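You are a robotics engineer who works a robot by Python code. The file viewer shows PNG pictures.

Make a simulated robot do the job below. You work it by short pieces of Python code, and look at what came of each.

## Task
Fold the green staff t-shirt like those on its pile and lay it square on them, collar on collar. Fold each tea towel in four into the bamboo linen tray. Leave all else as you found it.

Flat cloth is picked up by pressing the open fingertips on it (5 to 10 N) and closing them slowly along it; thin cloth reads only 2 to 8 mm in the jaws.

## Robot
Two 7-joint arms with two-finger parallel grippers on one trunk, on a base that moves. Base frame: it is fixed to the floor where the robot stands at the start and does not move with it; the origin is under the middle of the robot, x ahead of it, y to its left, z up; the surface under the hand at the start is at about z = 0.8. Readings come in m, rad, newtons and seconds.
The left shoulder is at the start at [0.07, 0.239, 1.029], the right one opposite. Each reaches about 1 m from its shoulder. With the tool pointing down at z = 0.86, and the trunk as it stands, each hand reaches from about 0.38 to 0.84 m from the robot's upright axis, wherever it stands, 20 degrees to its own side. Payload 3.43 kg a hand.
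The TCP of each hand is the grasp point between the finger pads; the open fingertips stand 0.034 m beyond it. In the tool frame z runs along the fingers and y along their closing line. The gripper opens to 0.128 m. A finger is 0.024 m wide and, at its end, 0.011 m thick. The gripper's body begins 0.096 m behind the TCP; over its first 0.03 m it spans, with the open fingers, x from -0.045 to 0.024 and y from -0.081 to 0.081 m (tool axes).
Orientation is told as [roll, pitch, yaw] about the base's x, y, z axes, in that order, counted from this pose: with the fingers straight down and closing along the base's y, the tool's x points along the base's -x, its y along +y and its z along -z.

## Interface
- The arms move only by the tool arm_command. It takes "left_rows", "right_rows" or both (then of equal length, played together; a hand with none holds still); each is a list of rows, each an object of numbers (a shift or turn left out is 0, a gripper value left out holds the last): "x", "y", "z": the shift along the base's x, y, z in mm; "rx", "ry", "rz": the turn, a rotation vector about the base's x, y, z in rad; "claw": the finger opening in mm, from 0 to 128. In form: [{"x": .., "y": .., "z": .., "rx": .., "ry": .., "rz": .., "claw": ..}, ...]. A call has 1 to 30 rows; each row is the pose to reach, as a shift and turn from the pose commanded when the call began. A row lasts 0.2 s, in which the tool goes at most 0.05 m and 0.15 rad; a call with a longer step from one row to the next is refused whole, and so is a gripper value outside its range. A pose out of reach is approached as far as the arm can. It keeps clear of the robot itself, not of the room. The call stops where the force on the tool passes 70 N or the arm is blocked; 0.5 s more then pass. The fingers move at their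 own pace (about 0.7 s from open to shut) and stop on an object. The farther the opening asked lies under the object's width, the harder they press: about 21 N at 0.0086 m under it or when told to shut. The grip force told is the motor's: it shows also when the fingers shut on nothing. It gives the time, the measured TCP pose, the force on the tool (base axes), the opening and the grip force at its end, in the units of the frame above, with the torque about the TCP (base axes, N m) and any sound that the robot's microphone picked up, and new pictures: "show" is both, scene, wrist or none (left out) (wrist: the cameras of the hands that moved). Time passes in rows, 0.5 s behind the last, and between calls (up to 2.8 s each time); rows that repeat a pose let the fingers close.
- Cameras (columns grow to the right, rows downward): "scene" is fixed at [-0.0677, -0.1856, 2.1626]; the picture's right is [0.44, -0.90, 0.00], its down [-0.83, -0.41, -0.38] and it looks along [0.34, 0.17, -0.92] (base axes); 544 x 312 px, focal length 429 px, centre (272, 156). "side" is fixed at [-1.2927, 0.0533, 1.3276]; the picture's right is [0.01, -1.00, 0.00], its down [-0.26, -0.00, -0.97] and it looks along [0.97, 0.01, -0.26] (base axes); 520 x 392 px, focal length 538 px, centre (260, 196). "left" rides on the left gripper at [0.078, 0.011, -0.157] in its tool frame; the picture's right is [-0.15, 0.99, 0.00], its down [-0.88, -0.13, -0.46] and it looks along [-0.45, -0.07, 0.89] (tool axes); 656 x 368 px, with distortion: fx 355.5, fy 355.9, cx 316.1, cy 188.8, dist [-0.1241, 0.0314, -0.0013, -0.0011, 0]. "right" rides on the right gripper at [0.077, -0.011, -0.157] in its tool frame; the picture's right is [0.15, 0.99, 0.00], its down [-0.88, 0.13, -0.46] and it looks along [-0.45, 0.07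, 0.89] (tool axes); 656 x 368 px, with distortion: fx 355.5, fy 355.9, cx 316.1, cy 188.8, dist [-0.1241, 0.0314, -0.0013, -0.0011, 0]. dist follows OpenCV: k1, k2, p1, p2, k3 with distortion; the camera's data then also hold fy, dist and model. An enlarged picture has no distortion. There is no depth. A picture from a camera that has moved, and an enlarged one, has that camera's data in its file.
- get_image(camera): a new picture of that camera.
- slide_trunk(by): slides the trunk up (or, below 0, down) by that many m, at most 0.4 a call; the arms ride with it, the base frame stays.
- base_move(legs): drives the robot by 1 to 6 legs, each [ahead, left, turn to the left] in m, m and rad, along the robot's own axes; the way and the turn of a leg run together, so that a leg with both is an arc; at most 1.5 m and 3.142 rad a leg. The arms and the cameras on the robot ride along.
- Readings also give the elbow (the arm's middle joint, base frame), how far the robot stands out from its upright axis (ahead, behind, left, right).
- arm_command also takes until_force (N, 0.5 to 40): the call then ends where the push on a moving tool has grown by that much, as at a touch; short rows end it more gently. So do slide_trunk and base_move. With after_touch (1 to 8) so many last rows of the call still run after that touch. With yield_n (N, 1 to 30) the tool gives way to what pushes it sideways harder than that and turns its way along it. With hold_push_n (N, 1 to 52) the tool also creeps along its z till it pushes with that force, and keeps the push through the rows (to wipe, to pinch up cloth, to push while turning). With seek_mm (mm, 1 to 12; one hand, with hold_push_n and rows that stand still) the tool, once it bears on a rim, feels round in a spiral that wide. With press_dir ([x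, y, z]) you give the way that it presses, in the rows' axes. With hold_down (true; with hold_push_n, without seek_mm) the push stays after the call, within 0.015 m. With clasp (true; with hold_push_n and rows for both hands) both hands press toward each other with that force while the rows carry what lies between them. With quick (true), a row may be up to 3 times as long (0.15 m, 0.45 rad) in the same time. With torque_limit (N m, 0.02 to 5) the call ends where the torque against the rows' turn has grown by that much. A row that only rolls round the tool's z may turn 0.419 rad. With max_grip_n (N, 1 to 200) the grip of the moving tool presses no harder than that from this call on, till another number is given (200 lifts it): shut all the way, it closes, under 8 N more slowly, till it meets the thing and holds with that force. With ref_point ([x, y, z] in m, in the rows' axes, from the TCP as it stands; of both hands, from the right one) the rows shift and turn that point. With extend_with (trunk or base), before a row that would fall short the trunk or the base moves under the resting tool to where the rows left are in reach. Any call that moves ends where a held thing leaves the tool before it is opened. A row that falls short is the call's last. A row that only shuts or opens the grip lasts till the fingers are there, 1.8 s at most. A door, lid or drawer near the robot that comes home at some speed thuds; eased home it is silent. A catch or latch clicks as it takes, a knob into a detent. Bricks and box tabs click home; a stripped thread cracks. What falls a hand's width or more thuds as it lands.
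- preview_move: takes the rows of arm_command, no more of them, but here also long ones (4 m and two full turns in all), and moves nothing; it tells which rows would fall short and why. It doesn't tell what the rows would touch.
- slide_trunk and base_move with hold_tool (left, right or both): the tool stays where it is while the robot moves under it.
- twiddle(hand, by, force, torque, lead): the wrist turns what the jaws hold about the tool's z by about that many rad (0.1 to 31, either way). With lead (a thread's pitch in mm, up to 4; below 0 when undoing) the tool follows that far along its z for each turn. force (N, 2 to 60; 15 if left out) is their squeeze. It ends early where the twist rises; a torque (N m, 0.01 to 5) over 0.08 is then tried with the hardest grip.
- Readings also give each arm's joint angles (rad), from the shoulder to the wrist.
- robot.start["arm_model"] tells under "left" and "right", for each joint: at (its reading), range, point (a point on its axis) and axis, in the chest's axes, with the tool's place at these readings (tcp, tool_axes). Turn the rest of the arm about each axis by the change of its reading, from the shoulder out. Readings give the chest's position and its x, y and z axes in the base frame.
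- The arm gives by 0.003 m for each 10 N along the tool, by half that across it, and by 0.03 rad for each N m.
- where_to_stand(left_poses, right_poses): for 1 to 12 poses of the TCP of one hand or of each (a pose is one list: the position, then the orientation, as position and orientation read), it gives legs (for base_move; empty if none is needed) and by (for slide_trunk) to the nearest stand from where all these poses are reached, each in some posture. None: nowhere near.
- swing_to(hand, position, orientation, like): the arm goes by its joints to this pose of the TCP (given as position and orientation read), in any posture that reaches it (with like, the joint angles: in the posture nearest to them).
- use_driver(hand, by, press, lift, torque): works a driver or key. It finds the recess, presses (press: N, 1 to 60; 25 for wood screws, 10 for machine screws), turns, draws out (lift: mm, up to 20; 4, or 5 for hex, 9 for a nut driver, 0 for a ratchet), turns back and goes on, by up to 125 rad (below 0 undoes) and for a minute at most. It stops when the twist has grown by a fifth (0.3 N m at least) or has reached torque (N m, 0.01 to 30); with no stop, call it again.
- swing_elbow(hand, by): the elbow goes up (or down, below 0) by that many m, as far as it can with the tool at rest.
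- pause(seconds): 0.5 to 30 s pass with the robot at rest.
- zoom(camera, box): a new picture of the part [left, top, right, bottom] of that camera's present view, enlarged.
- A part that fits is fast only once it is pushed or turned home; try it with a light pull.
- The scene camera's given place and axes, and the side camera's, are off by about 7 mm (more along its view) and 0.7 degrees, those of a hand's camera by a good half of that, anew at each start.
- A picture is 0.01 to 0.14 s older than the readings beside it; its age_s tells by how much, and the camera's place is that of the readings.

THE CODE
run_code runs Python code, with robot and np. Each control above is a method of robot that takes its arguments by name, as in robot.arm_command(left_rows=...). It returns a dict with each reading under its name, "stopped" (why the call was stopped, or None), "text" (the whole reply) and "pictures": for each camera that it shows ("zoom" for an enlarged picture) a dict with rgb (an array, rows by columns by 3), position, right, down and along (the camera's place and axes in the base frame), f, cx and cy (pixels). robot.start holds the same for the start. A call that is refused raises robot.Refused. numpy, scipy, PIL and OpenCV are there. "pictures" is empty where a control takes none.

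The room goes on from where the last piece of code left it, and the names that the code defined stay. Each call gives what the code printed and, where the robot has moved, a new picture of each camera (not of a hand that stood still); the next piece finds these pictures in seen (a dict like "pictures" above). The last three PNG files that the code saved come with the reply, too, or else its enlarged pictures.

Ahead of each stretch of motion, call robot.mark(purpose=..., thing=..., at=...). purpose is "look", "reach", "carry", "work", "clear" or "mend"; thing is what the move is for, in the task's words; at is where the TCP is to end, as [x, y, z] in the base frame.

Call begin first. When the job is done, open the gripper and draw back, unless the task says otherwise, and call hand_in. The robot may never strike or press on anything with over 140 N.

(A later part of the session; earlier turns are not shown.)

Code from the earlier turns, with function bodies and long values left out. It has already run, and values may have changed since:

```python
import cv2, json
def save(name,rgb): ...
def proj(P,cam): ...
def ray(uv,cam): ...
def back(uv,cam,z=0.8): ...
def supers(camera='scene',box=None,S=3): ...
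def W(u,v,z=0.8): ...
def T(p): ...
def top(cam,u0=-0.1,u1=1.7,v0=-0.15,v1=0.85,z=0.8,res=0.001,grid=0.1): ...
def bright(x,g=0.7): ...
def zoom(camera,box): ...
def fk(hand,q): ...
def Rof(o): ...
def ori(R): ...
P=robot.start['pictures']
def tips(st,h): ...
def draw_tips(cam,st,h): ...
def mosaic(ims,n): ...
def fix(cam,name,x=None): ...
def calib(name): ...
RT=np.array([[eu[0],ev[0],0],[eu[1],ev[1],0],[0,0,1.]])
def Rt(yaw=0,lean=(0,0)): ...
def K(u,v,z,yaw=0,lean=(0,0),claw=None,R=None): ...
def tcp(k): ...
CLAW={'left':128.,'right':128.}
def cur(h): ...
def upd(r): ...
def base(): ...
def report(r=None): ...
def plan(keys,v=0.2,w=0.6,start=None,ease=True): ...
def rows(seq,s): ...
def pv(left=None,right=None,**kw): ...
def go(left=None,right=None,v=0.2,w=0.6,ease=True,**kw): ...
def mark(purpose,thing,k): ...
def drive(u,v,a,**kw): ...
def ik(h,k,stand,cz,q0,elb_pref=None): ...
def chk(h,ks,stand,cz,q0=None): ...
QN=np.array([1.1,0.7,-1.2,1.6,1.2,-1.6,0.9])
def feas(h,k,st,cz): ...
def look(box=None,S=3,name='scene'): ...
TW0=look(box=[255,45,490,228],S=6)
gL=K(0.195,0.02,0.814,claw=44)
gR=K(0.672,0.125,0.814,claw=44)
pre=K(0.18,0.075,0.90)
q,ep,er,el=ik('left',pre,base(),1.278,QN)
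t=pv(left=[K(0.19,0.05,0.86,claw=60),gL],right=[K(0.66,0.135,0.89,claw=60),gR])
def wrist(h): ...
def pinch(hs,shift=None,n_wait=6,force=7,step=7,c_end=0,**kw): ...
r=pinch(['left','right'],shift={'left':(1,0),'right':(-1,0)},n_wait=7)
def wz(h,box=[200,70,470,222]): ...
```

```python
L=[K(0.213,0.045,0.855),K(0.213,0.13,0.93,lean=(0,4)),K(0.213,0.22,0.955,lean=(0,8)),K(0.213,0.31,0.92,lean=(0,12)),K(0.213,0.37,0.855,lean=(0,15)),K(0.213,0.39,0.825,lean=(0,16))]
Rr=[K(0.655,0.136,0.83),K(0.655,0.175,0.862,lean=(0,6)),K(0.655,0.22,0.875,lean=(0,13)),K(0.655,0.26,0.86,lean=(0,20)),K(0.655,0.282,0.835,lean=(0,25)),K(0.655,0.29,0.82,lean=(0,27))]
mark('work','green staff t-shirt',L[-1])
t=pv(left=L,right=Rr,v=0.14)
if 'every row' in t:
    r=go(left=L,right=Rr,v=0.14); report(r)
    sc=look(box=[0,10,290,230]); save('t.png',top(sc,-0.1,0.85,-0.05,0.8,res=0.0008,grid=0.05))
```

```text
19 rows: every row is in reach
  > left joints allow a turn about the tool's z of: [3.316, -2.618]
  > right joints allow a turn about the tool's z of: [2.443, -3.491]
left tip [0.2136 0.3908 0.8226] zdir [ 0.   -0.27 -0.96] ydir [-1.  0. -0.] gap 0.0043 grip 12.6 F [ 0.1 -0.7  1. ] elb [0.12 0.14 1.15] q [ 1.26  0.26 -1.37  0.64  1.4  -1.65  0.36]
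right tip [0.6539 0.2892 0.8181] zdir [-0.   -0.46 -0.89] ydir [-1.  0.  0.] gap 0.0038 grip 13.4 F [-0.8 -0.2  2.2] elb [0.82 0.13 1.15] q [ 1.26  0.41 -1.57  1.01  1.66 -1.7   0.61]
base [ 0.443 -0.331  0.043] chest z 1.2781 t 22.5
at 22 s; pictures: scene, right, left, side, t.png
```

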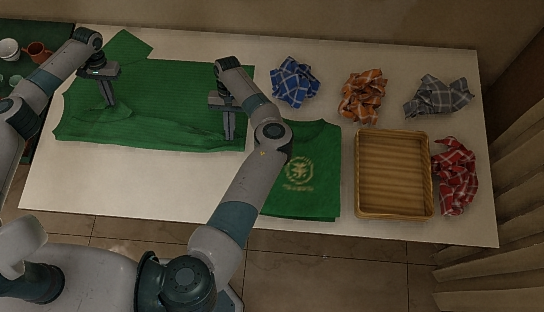

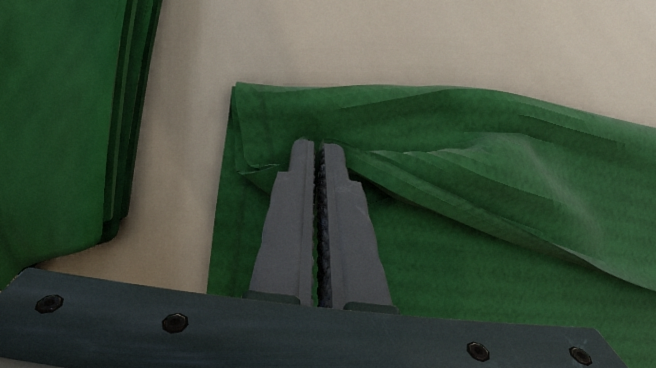

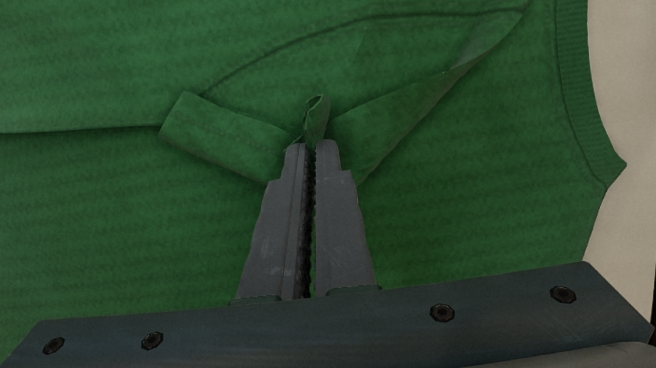

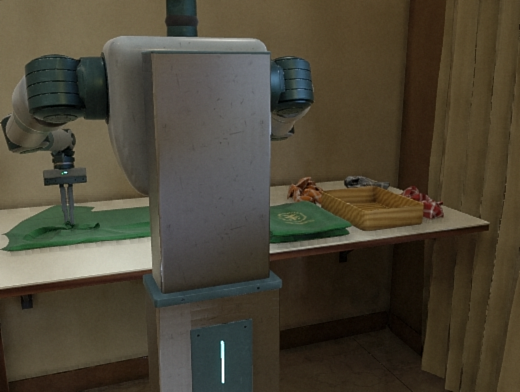

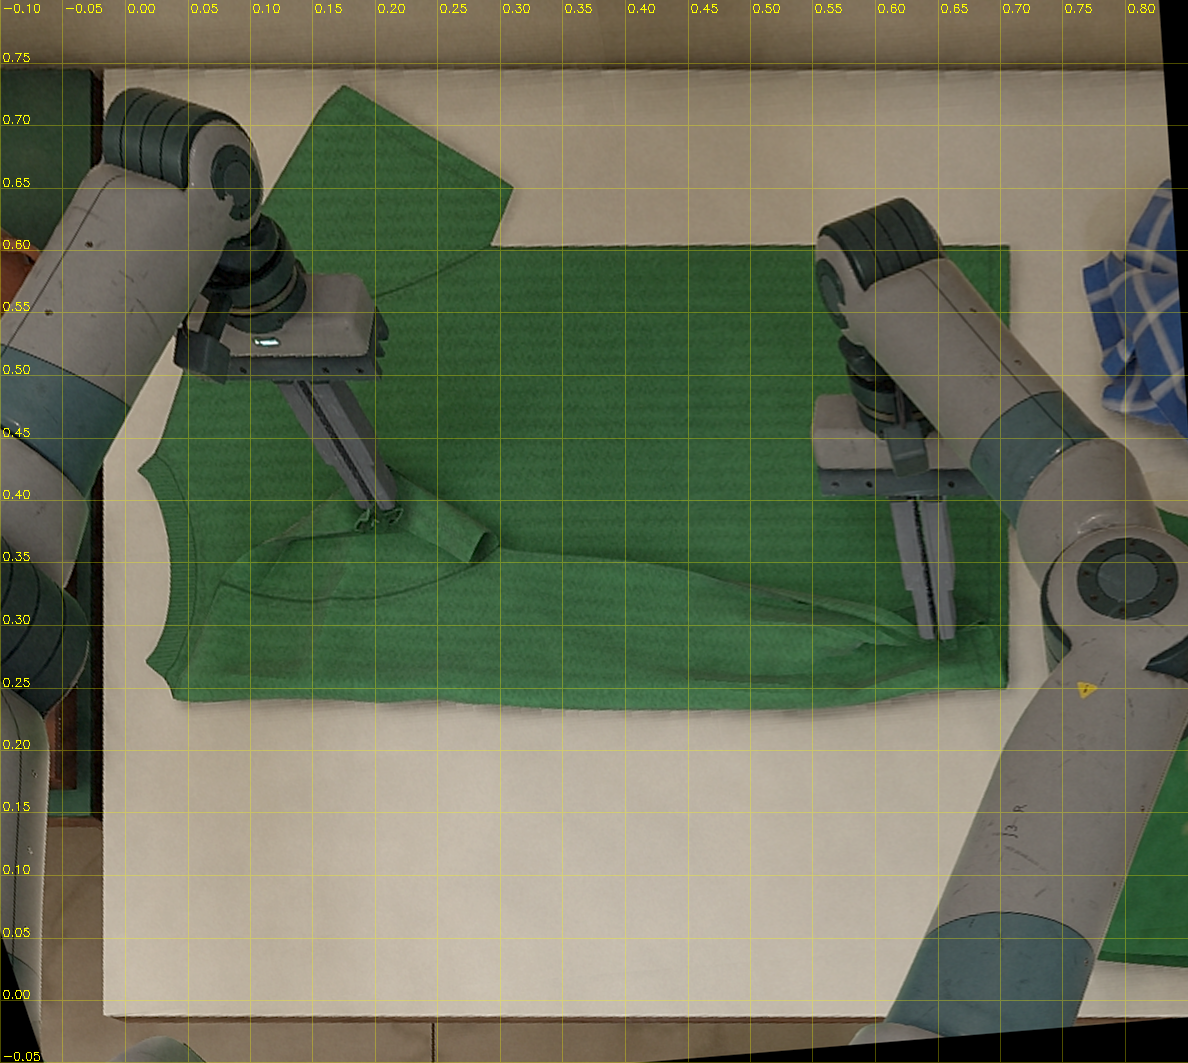

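```python
L=[K(0.213,0.33,0.885,lean=(0,16)),K(0.213,0.27,0.915,lean=(0,16)),K(0.213,0.32,0.865,lean=(0,20)),K(0.213,0.345,0.825,lean=(0,24))]
Rr=[K(0.657,0.255,0.845,lean=(0,27)),K(0.657,0.22,0.858,lean=(0,27)),K(0.657,0.245,0.84,lean=(0,32)),K(0.657,0.257,0.822,lean=(0,38))]
mark('work','green staff t-shirt',L[-1])
t=pv(left=L,right=Rr,v=0.12)
if 'every row' in t:
    r=go(left=L,right=Rr,v=0.12); report(r)
    sc=look(box=[0,10,290,230]); save('t.png',top(sc,-0.1,0.85,-0.05,0.8,res=0.0008,grid=0.05,z=0.808))
```

```text
13 rows: every row is in reach
  > left joints allow a turn about the tool's z of: [3.316, -2.618]
  > right joints allow a turn about the tool's z of: [2.443, -3.491]
left tip [0.2126 0.3445 0.8254] zdir [-0.01 -0.41 -0.91] ydir [-1.   -0.    0.01] gap 0.0043 grip 12.9 F [0.5 0.4 0.2] elb [0.11 0.14 1.15] q [ 1.24  0.28 -1.39  0.7   1.46 -1.77  0.42]
right tip [0.6571 0.2568 0.8217] zdir [ 0.   -0.62 -0.79] ydir [-1.   -0.01  0.  ] gap 0.0038 grip 13.2 F [-0.7  0.3  2.2] elb [0.8  0.13 1.14] q [ 1.24  0.36 -1.59  0.88  1.75 -1.84  0.54]
base [ 0.443 -0.331  0.043] chest z 1.2791 t 26.3
at 26 s; pictures: scene, right, left, side, t.png
```

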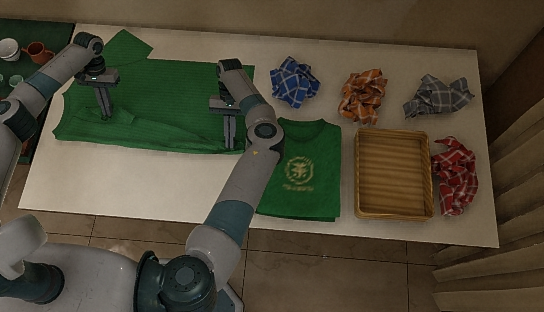

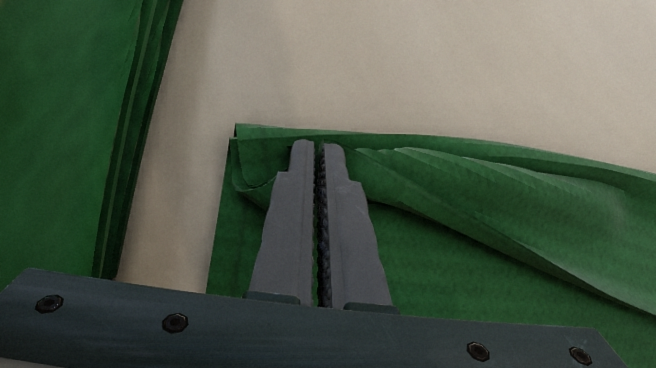

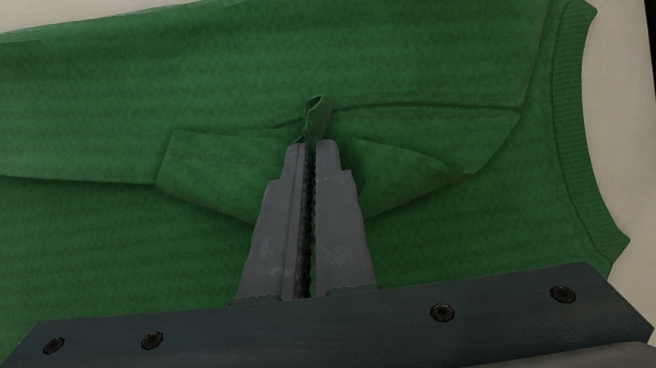

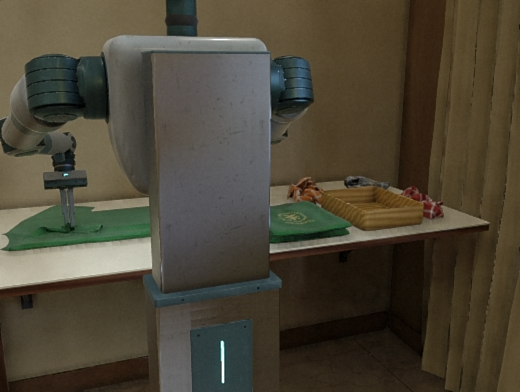

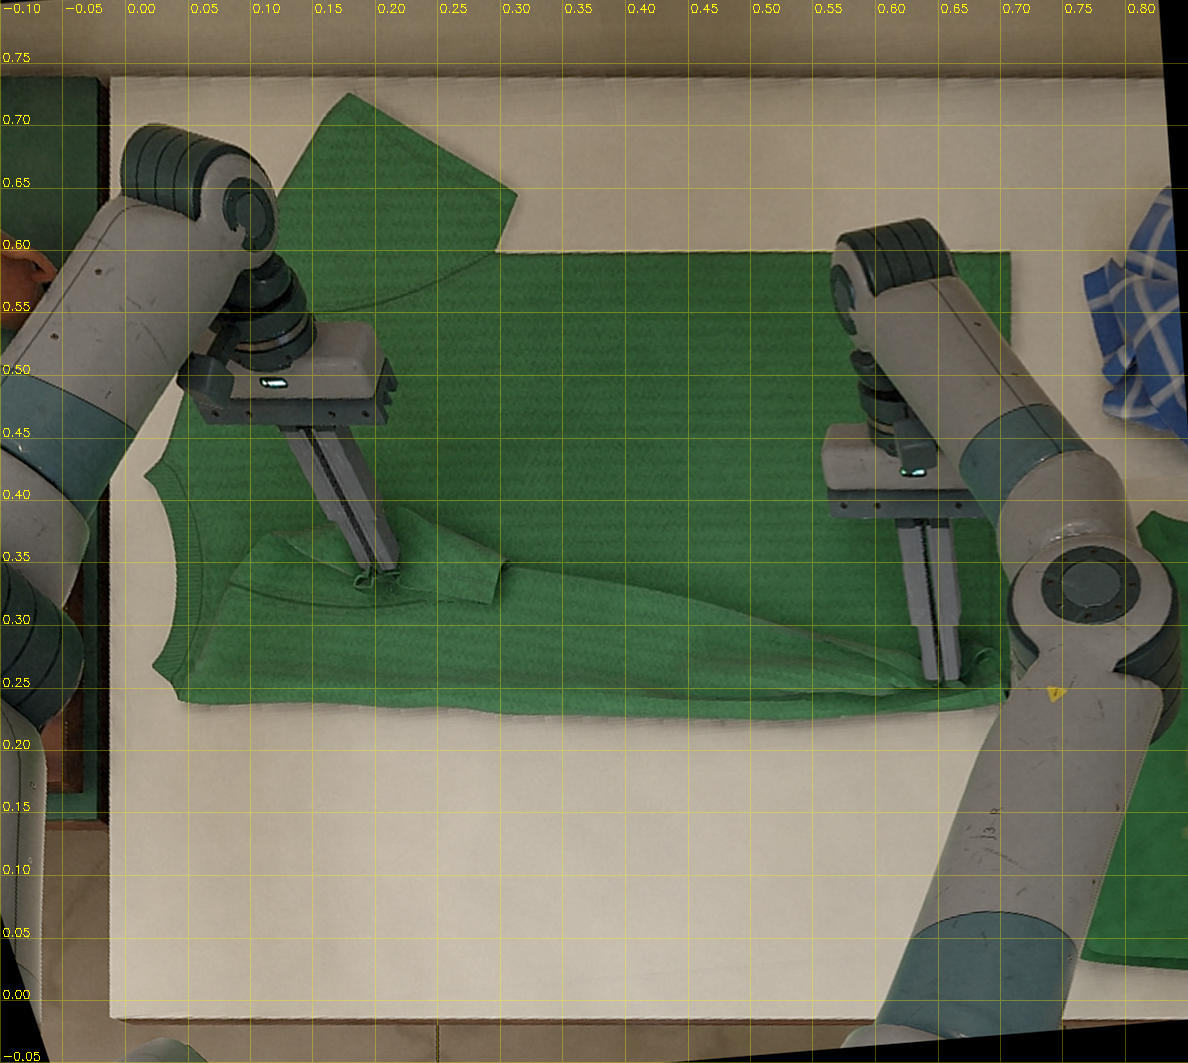

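```python
L=[K(0.213,0.27,0.90,lean=(0,18)),K(0.21,0.17,0.93,lean=(0,8)),K(0.205,0.09,0.905,lean=(0,0))]
Rr=[K(0.657,0.225,0.85,lean=(0,27)),K(0.657,0.19,0.855,lean=(0,14)),K(0.657,0.155,0.84,lean=(0,0))]
mark('mend','green staff t-shirt',L[-1])
t=pv(left=L,right=Rr,v=0.15)
if 'every row' in t:
    r=go(left=L,right=Rr,v=0.15); report(r)
    sc=look(box=[0,10,290,230]); save('t.png',top(sc,-0.1,0.85,-0.05,0.8,res=0.0008,grid=0.05,z=0.803))
```

```text
12 rows: every row is in reach
  > left joints allow a turn about the tool's z of: [4.363, -1.745]
  > right joints allow a turn about the tool's z of: [1.745, -4.363]
left tip [0.2053 0.0886 0.9057] zdir [ 0.   -0.01 -1.  ] ydir [-1.  0. -0.] gap 0.0043 grip 13.0 F [0.2 0.9 0. ] elb [-0.12 -0.    1.16] q [ 1.11  0.92 -1.35  2.35  1.27 -1.66  1.39]
right tip [0.6565 0.1553 0.8402] zdir [-0.01 -0.   -1.  ] ydir [-1.    0.    0.01] gap 0.0038 grip 13.7 F [-0.2  0.1  0. ] elb [0.97 0.04 1.17] q [ 1.23  0.83 -1.62  2.1   1.21 -1.42  1.31]
base [ 0.443 -0.331  0.043] chest z 1.2785 t 29.3
at 30 s; pictures: scene, right, left, side, t.png
```

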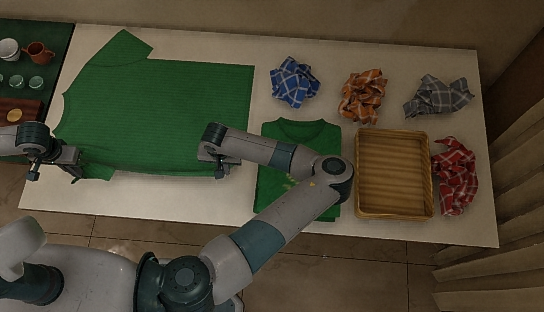

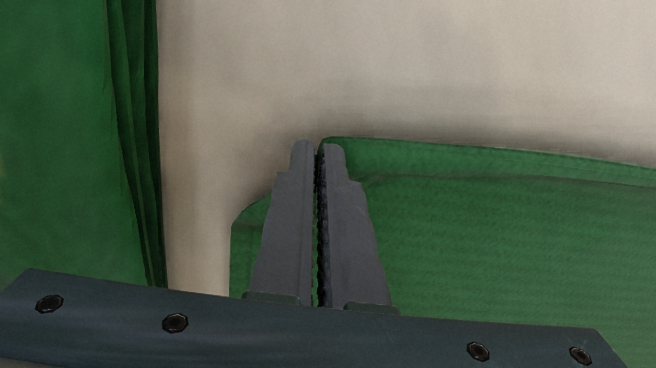

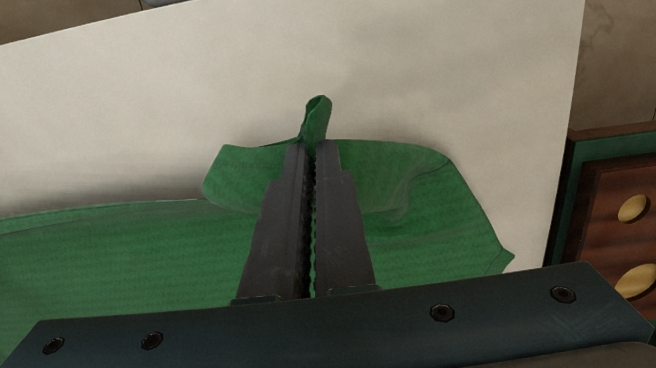

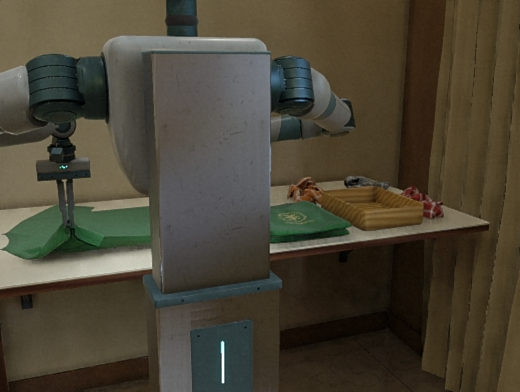

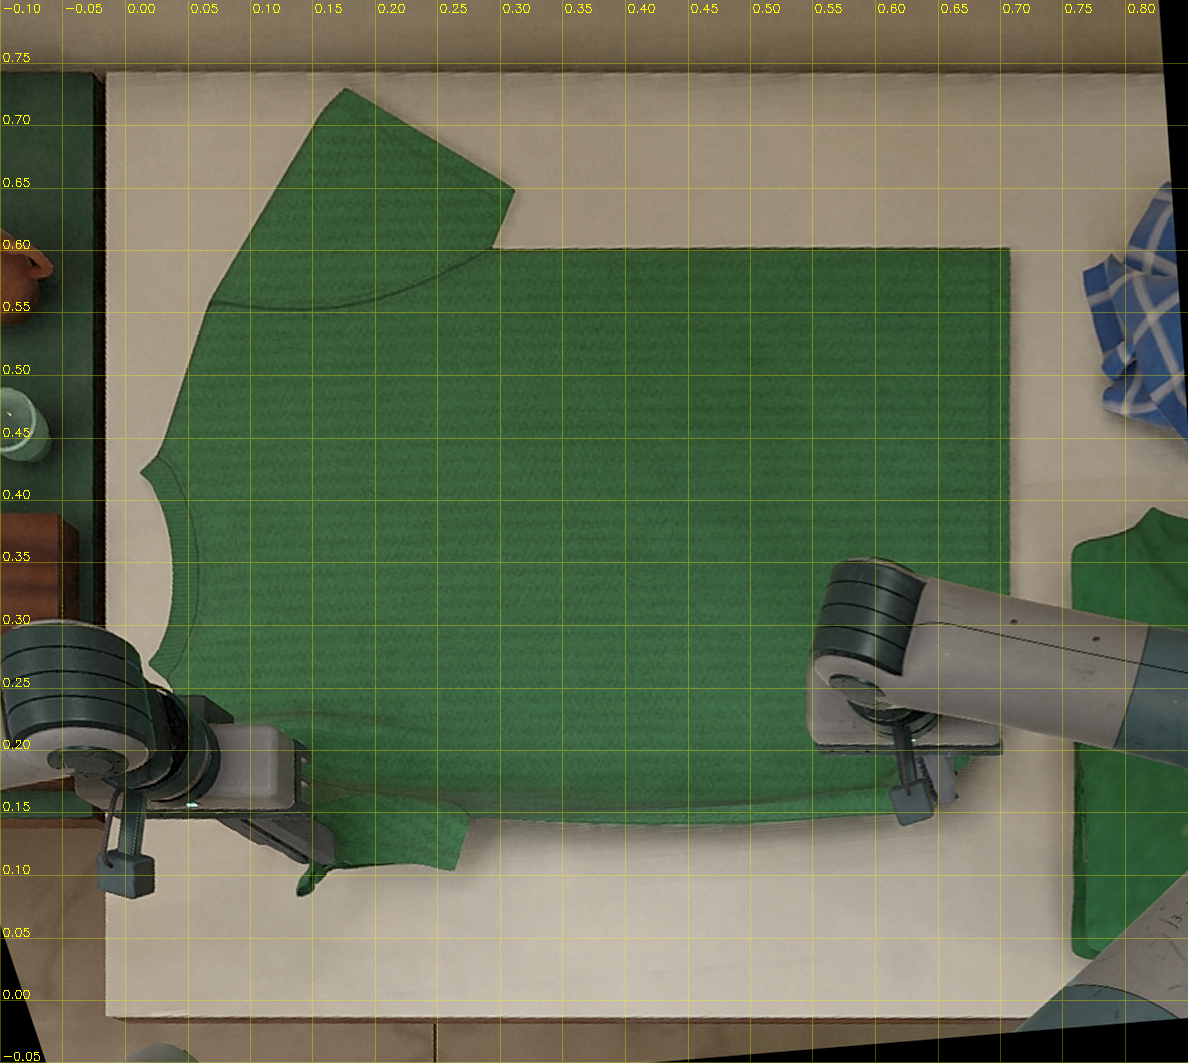

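```python
L=[K(0.21,0.14,0.92,lean=(0,6)),K(0.213,0.21,0.92,lean=(0,12)),K(0.213,0.28,0.89,lean=(0,18)),K(0.213,0.33,0.845,lean=(0,23)),K(0.213,0.348,0.823,lean=(0,25))]
Rr=[K(0.657,0.175,0.852,lean=(0,9)),K(0.657,0.205,0.855,lean=(0,18)),K(0.657,0.232,0.845,lean=(0,28)),K(0.657,0.25,0.83,lean=(0,36)),K(0.657,0.257,0.82,lean=(0,40))]
mark('work','green staff t-shirt',L[-1])
t=pv(left=L,right=Rr,v=0.14)
if 'every row' in t:
    r=go(left=L,right=Rr,v=0.14); report(r)
    sc=look(box=[0,10,290,230]); save('t.png',top(sc,-0.1,0.85,-0.05,0.8,res=0.0008,grid=0.05,z=0.806))
```

```text
13 rows: every row is in reach
  > left joints allow a turn about the tool's z of: [3.316, -2.618]
  > right joints allow a turn about the tool's z of: [2.443, -3.491]
left tip [0.2128 0.3494 0.8223] zdir [ 0.   -0.41 -0.91] ydir [-1.   -0.01  0.  ] gap 0.0043 grip 13.7 F [ 0.4 -0.3  0.9] elb [0.12 0.14 1.15] q [ 1.24  0.26 -1.39  0.64  1.46 -1.76  0.38]
right tip [0.6573 0.2573 0.8193] zdir [ 0.01 -0.64 -0.77] ydir [-1.   -0.   -0.01] gap 0.0038 grip 13.4 F [-0.5  0.3  2.8] elb [0.78 0.13 1.14] q [ 1.24  0.32 -1.62  0.81  1.77 -1.86  0.51]
base [ 0.443 -0.331  0.043] chest z 1.2785 t 32.9
at 33 s; pictures: scene, right, left, side, t.png
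```

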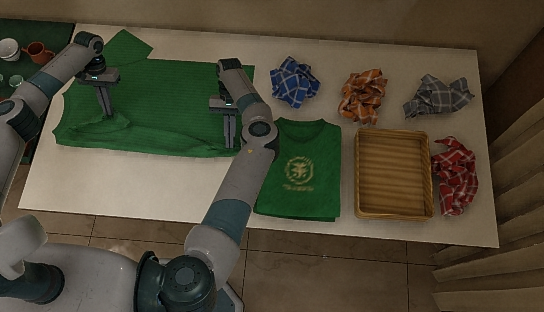

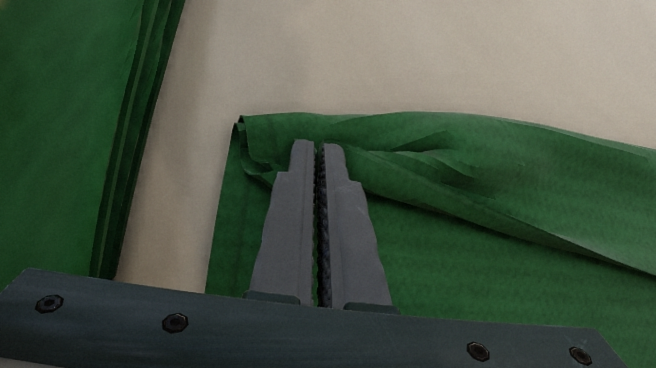

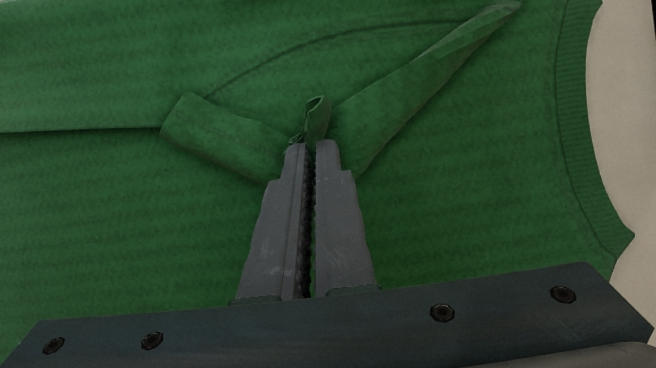

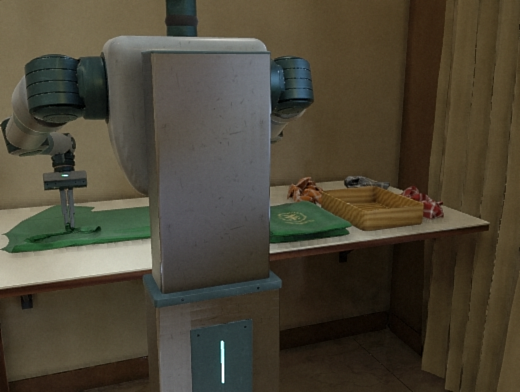

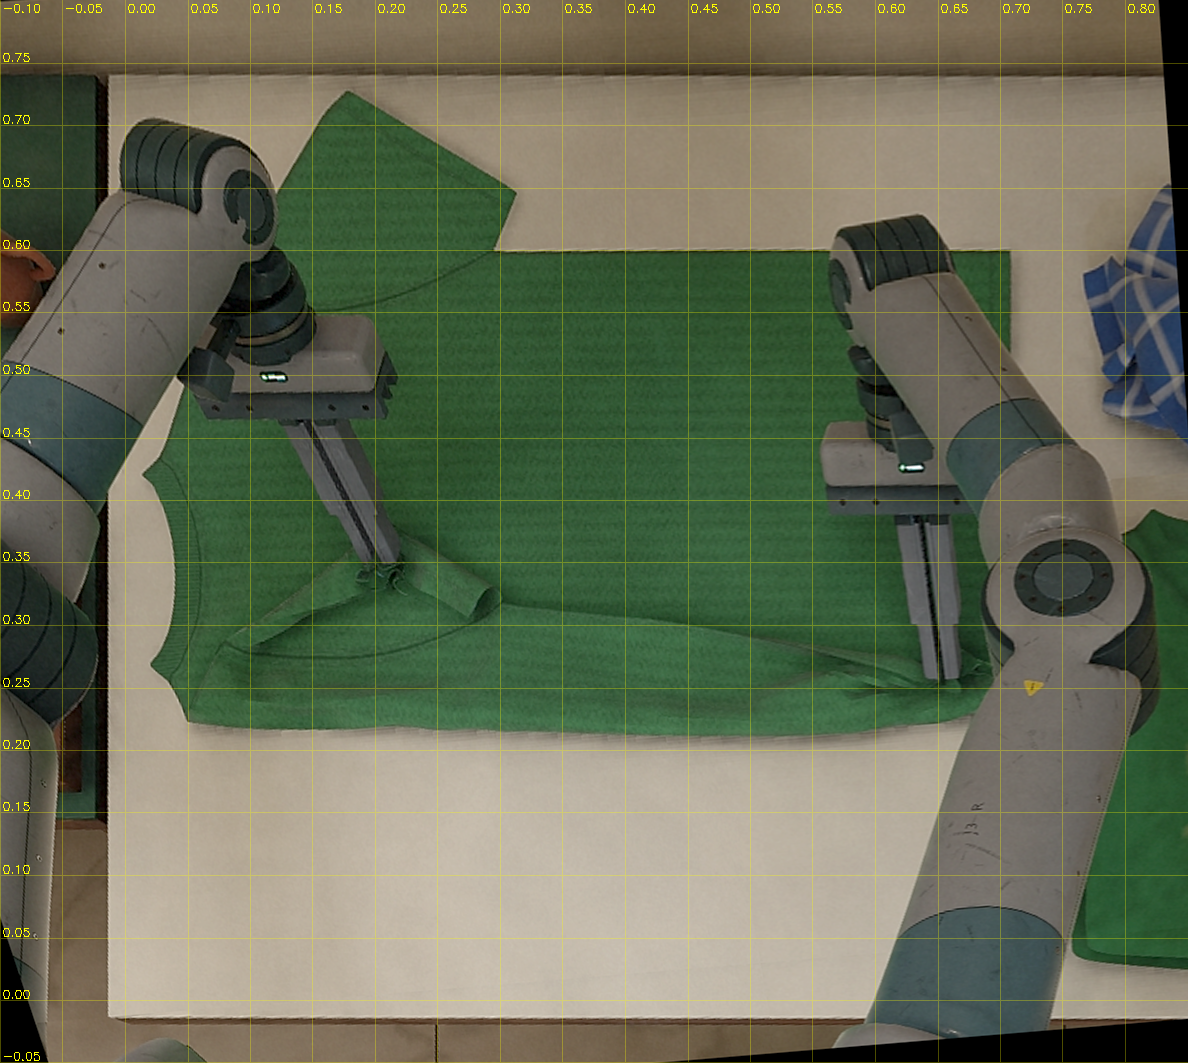

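```python
L=[K(0.203,0.352,0.82,lean=(0,25),claw=30)|{'t':0.4},K(0.2,0.39,0.815,lean=(0,20),claw=40),K(0.2,0.43,0.83,lean=(0,12),claw=44),K(0.2,0.44,0.88,lean=(0,0),claw=44)]
Rr=[K(0.667,0.26,0.817,lean=(0,40),claw=30)|{'t':0.4},K(0.67,0.295,0.813,lean=(0,35),claw=40),K(0.67,0.335,0.825,lean=(0,25),claw=44),K(0.67,0.36,0.88,lean=(0,10),claw=44)]
mark('clear','green staff t-shirt',L[-1])
t=pv(left=L,right=Rr,v=0.1)
if 'every row' in t:
    r=go(left=L,right=Rr,v=0.1); report(r)
    sc=look(box=[0,10,290,230]); save('t.png',top(sc,-0.1,0.85,-0.05,0.8,res=0.0008,grid=0.05,z=0.806))
```

```text
10 rows: left hand would fall short: row 5, 6 (row 5: the arm is stretched; short by 0.023 m and 0.07 rad; another posture of the arm reaches the last pose; with extend_with the robot looks for a place from which the rows are in reach)
at 33 s; pictures: scene, side
```

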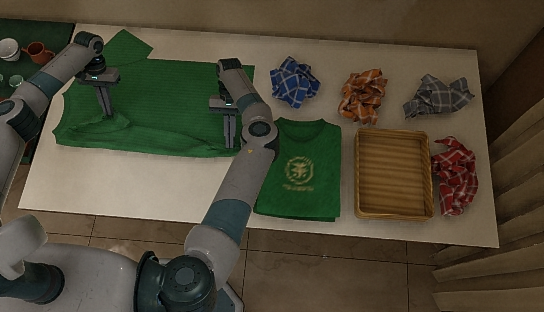

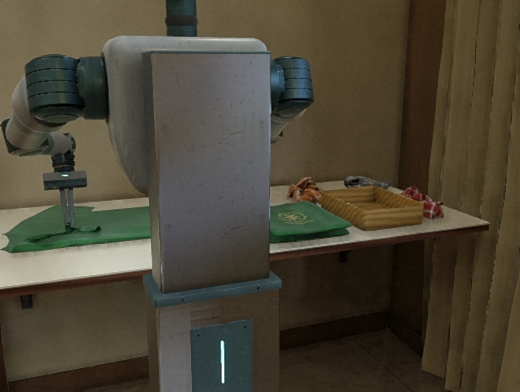

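```python
def do(left=None,right=None,v=0.2,w=0.6,quiet=False,**kw):
    t=pv(left=left,right=right,v=v,w=w)
    if 'fall short' in t: raise RuntimeError('not in reach')
    r=go(left=left,right=right,v=v,w=w,**kw)
    if not quiet: report(r)
    return r
L=[K(0.203,0.352,0.82,lean=(0,23),claw=30)|{'t':0.4},K(0.2,0.39,0.815,lean=(0,14),claw=40),K(0.2,0.43,0.83,lean=(0,4),claw=44),K(0.2,0.45,0.88,lean=(0,-6),claw=44)]
Rr=[K(0.667,0.26,0.817,lean=(0,39),claw=30)|{'t':0.4},K(0.67,0.295,0.813,lean=(0,30),claw=40),K(0.67,0.335,0.825,lean=(0,18),claw=44),K(0.67,0.36,0.88,lean=(0,5),claw=44)]
mark('clear','green staff t-shirt',L[-1])
do(L,Rr,v=0.1)
sc=look(box=[0,10,290,230]); save('t.png',top(sc,-0.1,0.85,-0.05,0.8,res=0.0008,grid=0.05,z=0.806))
```

```text
10 rows: every row is in reach
  > left joints allow a turn about the tool's z of: [3.491, -2.443]
  > right joints allow a turn about the tool's z of: [2.269, -3.665]
left tip [0.2005 0.4496 0.88  ] zdir [-0.    0.1  -0.99] ydir [-1.    0.01  0.  ] gap 0.0442 grip 0.0 F [-0.4 -0.5 -0.5] elb [0.04 0.12 1.18] q [ 1.31  0.46 -1.39  1.08  1.27 -1.43  0.61]
right tip [0.67   0.3594 0.8798] zdir [-0.   -0.09 -1.  ] ydir [-1.   -0.01  0.  ] gap 0.0445 grip 0.0 F [ 0.1  0.1 -0.3] elb [0.88 0.11 1.21] q [ 1.39  0.55 -1.6   1.3   1.52 -1.47  0.74]
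base [ 0.443 -0.331  0.043] chest z 1.2784 t 35.7
at 36 s; pictures: scene, right, left, side, t.png
```

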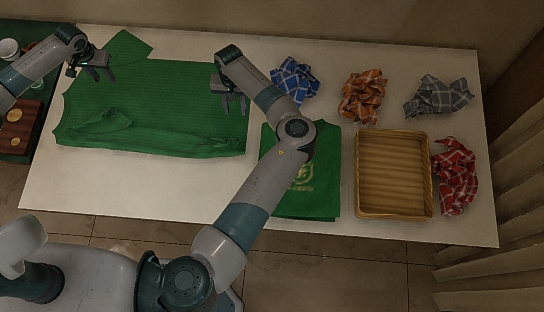

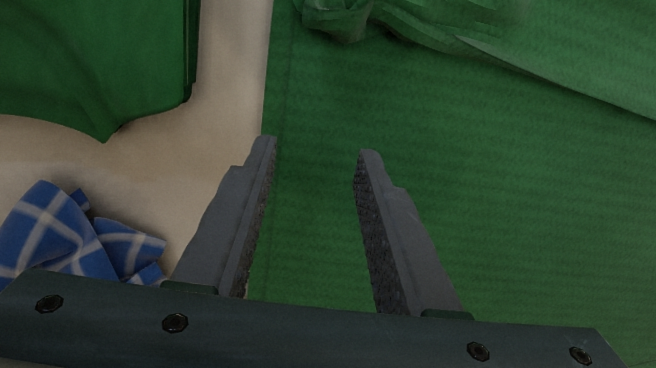

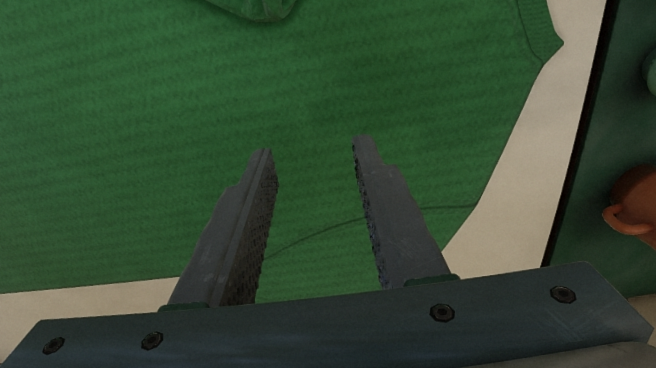

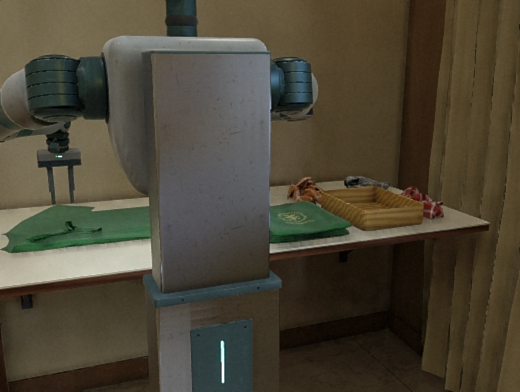

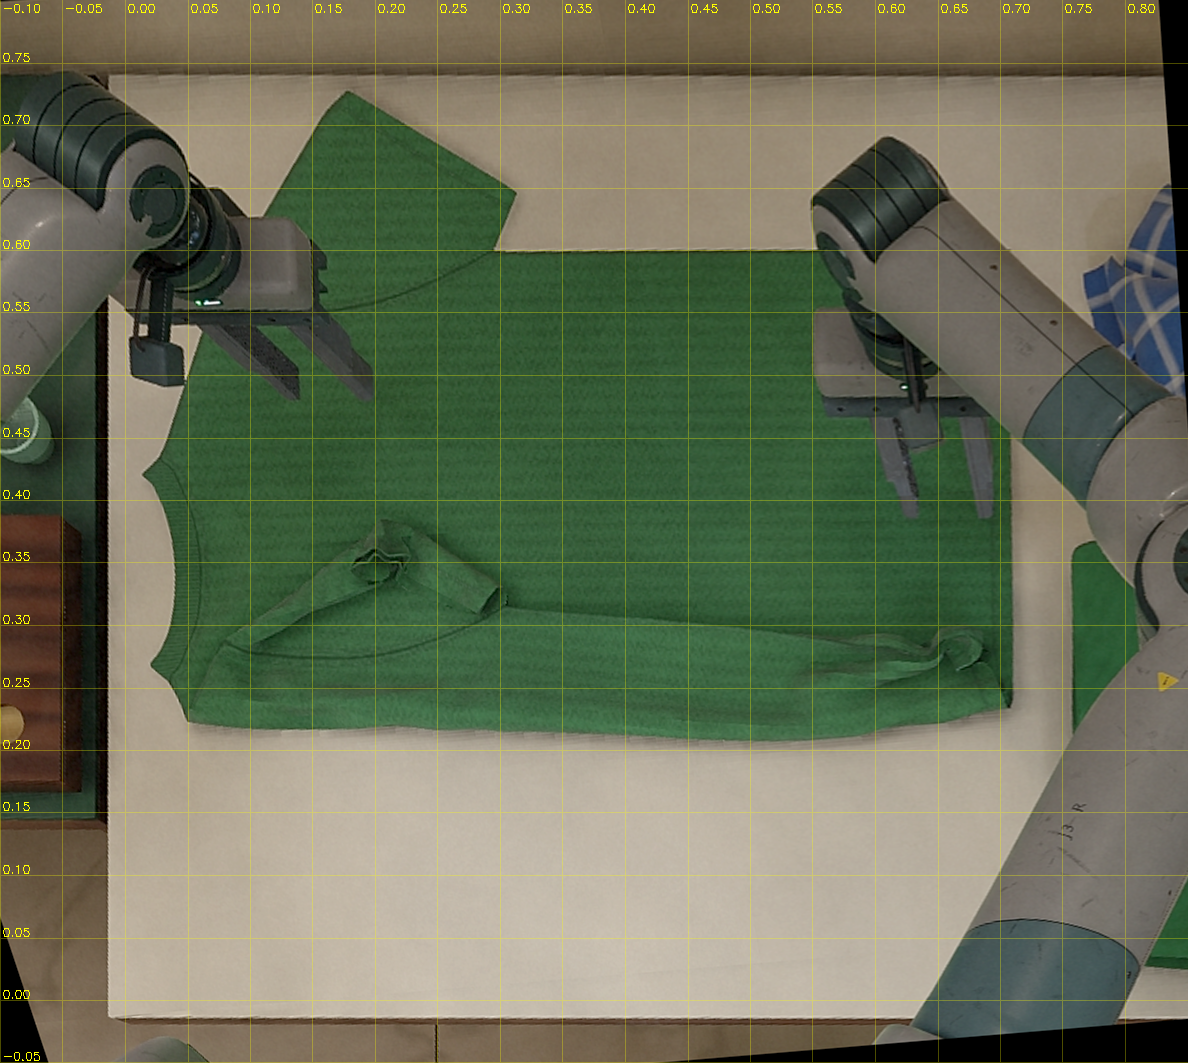

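```python
def sz(u,v,r=0.12,z=0.81,name='scene',g=0.7):
    c=proj(W(u,v,z),fix(P[name],name))[0]; d=np.linalg.norm(W(u,v,z)-P[name]['position']); w=r/d*P[name]['f']; H,Wd=P[name]['rgb'].shape[:2]; hh=w*H/Wd
    l=np.clip(c[0]-w,0,Wd-2*w); t=np.clip(c[1]-hh,0,H-2*hh)
    Z=fix(zoom(name,[l,t,l+2*w,t+2*hh]),name); return Z
ims=[bright(sz(0.2,0.32,0.15)['rgb'],0.55),bright(sz(0.62,0.28,0.15)['rgb'],0.55),bright(sz(0.17,0.3,0.15,name='side')['rgb'],0.6),bright(zoom('right',[250,0,570,180])['rgb'],0.55)]
save('a.png',cv2.resize(mosaic(ims,2),None,fx=1.4,fy=1.4,interpolation=cv2.INTER_CUBIC))
```

```text
at 36 s; pictures: a.png
```

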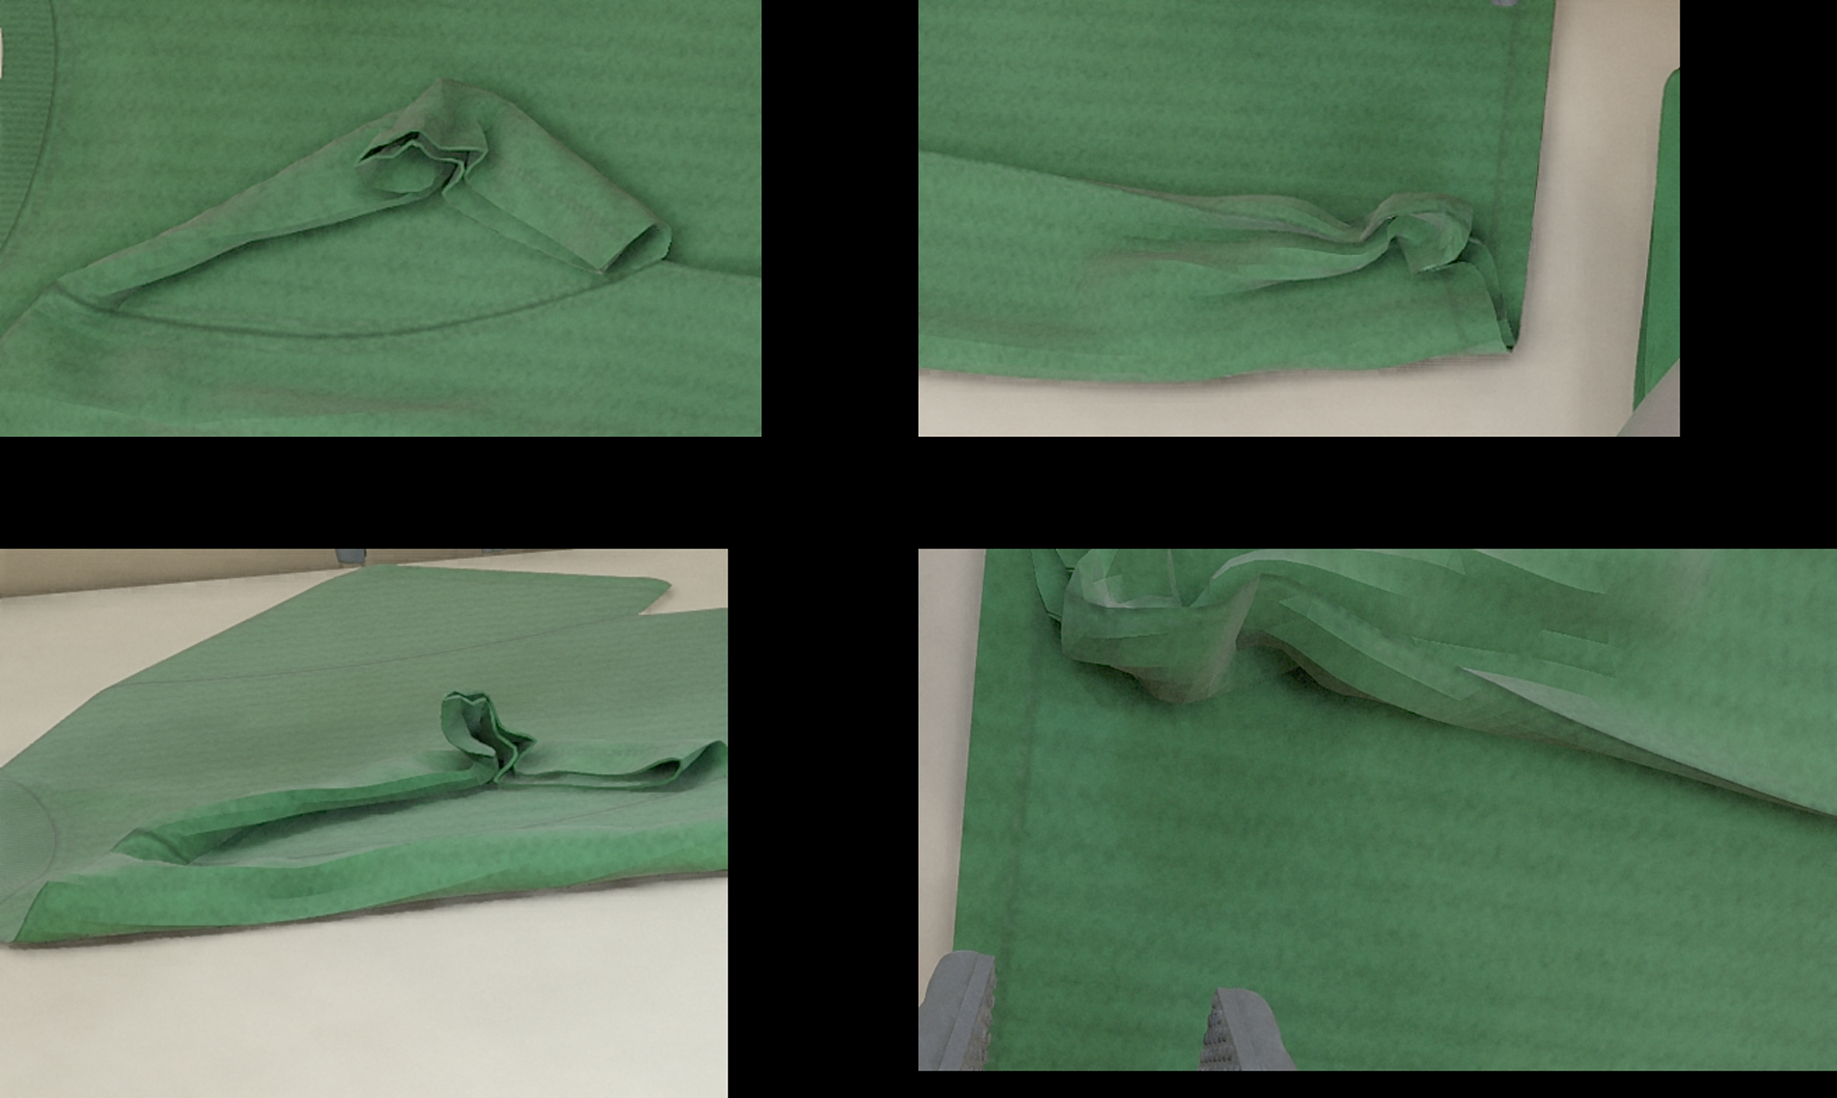

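```python
L=[K(0.197,0.36,0.875,claw=20),K(0.197,0.305,0.84,lean=(0,8),claw=12),K(0.197,0.325,0.814,lean=(0,10),claw=12),K(0.195,0.38,0.8115,lean=(0,6)),K(0.19,0.44,0.811,lean=(0,-2)),K(0.19,0.465,0.87,lean=(0,-8),claw=30)]
mark('mend','green staff t-shirt',L[-1])
do(L,None,v=0.12)
ims=[bright(sz(0.2,0.32,0.18)['rgb'],0.55),bright(sz(0.17,0.3,0.18,name='side')['rgb'],0.6)]
save('a.png',cv2.resize(mosaic(ims,2),None,fx=1.4,fy=1.4,interpolation=cv2.INTER_CUBIC))
```

```text
16 rows: every row is in reach
  > left joints allow a turn about the tool's z of: [3.491, -2.443]
left tip [0.1893 0.4645 0.8694] zdir [ 0.    0.14 -0.99] ydir [-1. -0. -0.] gap 0.0304 grip 0.2 F [-0.4  0.1 -0.5] elb [0.04 0.12 1.18] q [ 1.3   0.47 -1.41  1.04  1.26 -1.36  0.58]
right tip [0.6705 0.3596 0.8799] zdir [-0.   -0.09 -1.  ] ydir [-1.   -0.01  0.  ] gap 0.0445 grip 0.1 F [ 0.  -0.2  0.1] elb [0.88 0.11 1.21] q [ 1.39  0.55 -1.6   1.29  1.52 -1.47  0.74]
base [ 0.443 -0.331  0.043] chest z 1.2782 t 39.5
at 39 s; pictures: scene, left, side, a.png
```

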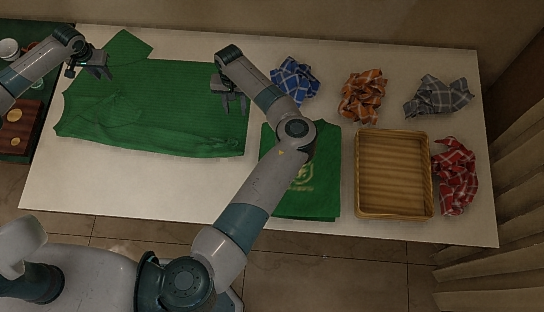

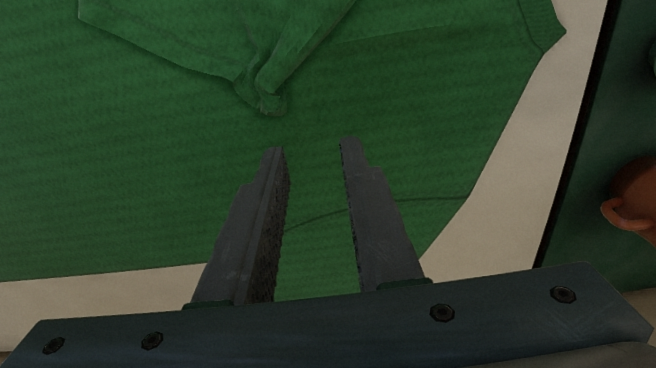

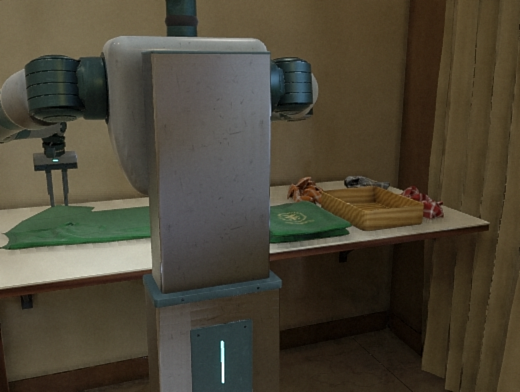

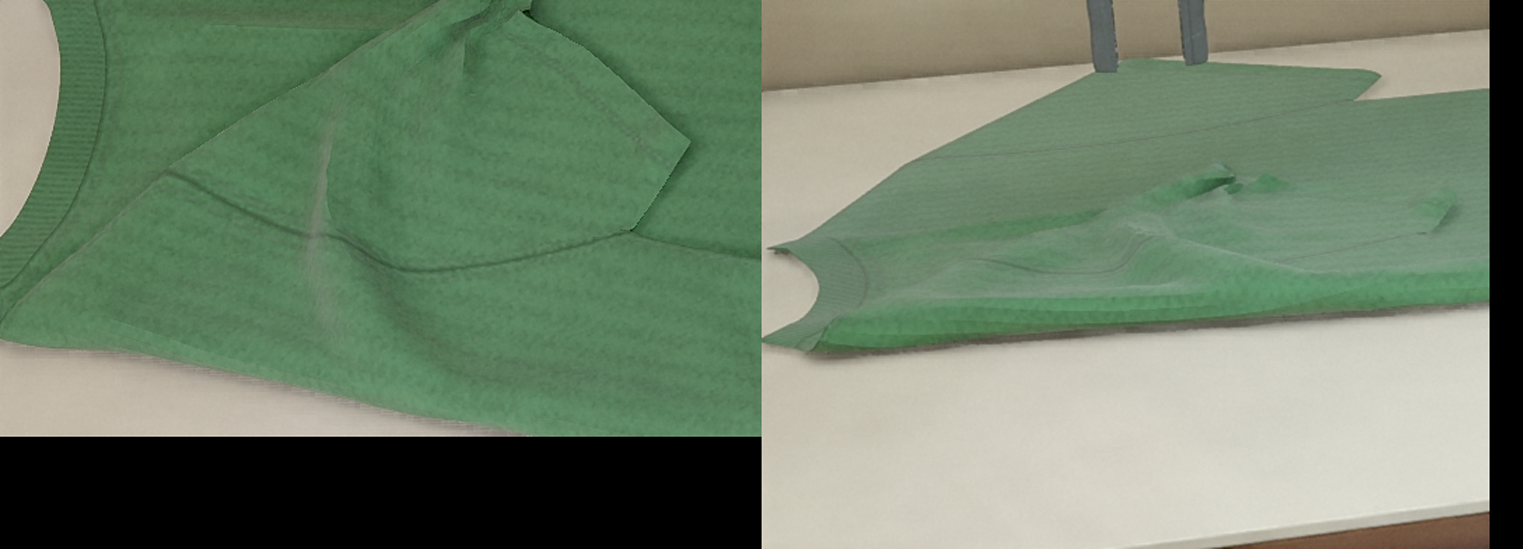

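```python
def stop(z=0.806,u0=-0.1,u1=0.85,box=[0,10,290,230],S=3,res=0.0008,name='t.png',v0=-0.05,v1=0.8):
    global sc
    sc=look(box=box,S=S); save(name,top(sc,u0,u1,v0,v1,res=res,grid=0.05,z=z))
stop()
```

```text
at 39 s; pictures: t.png
```

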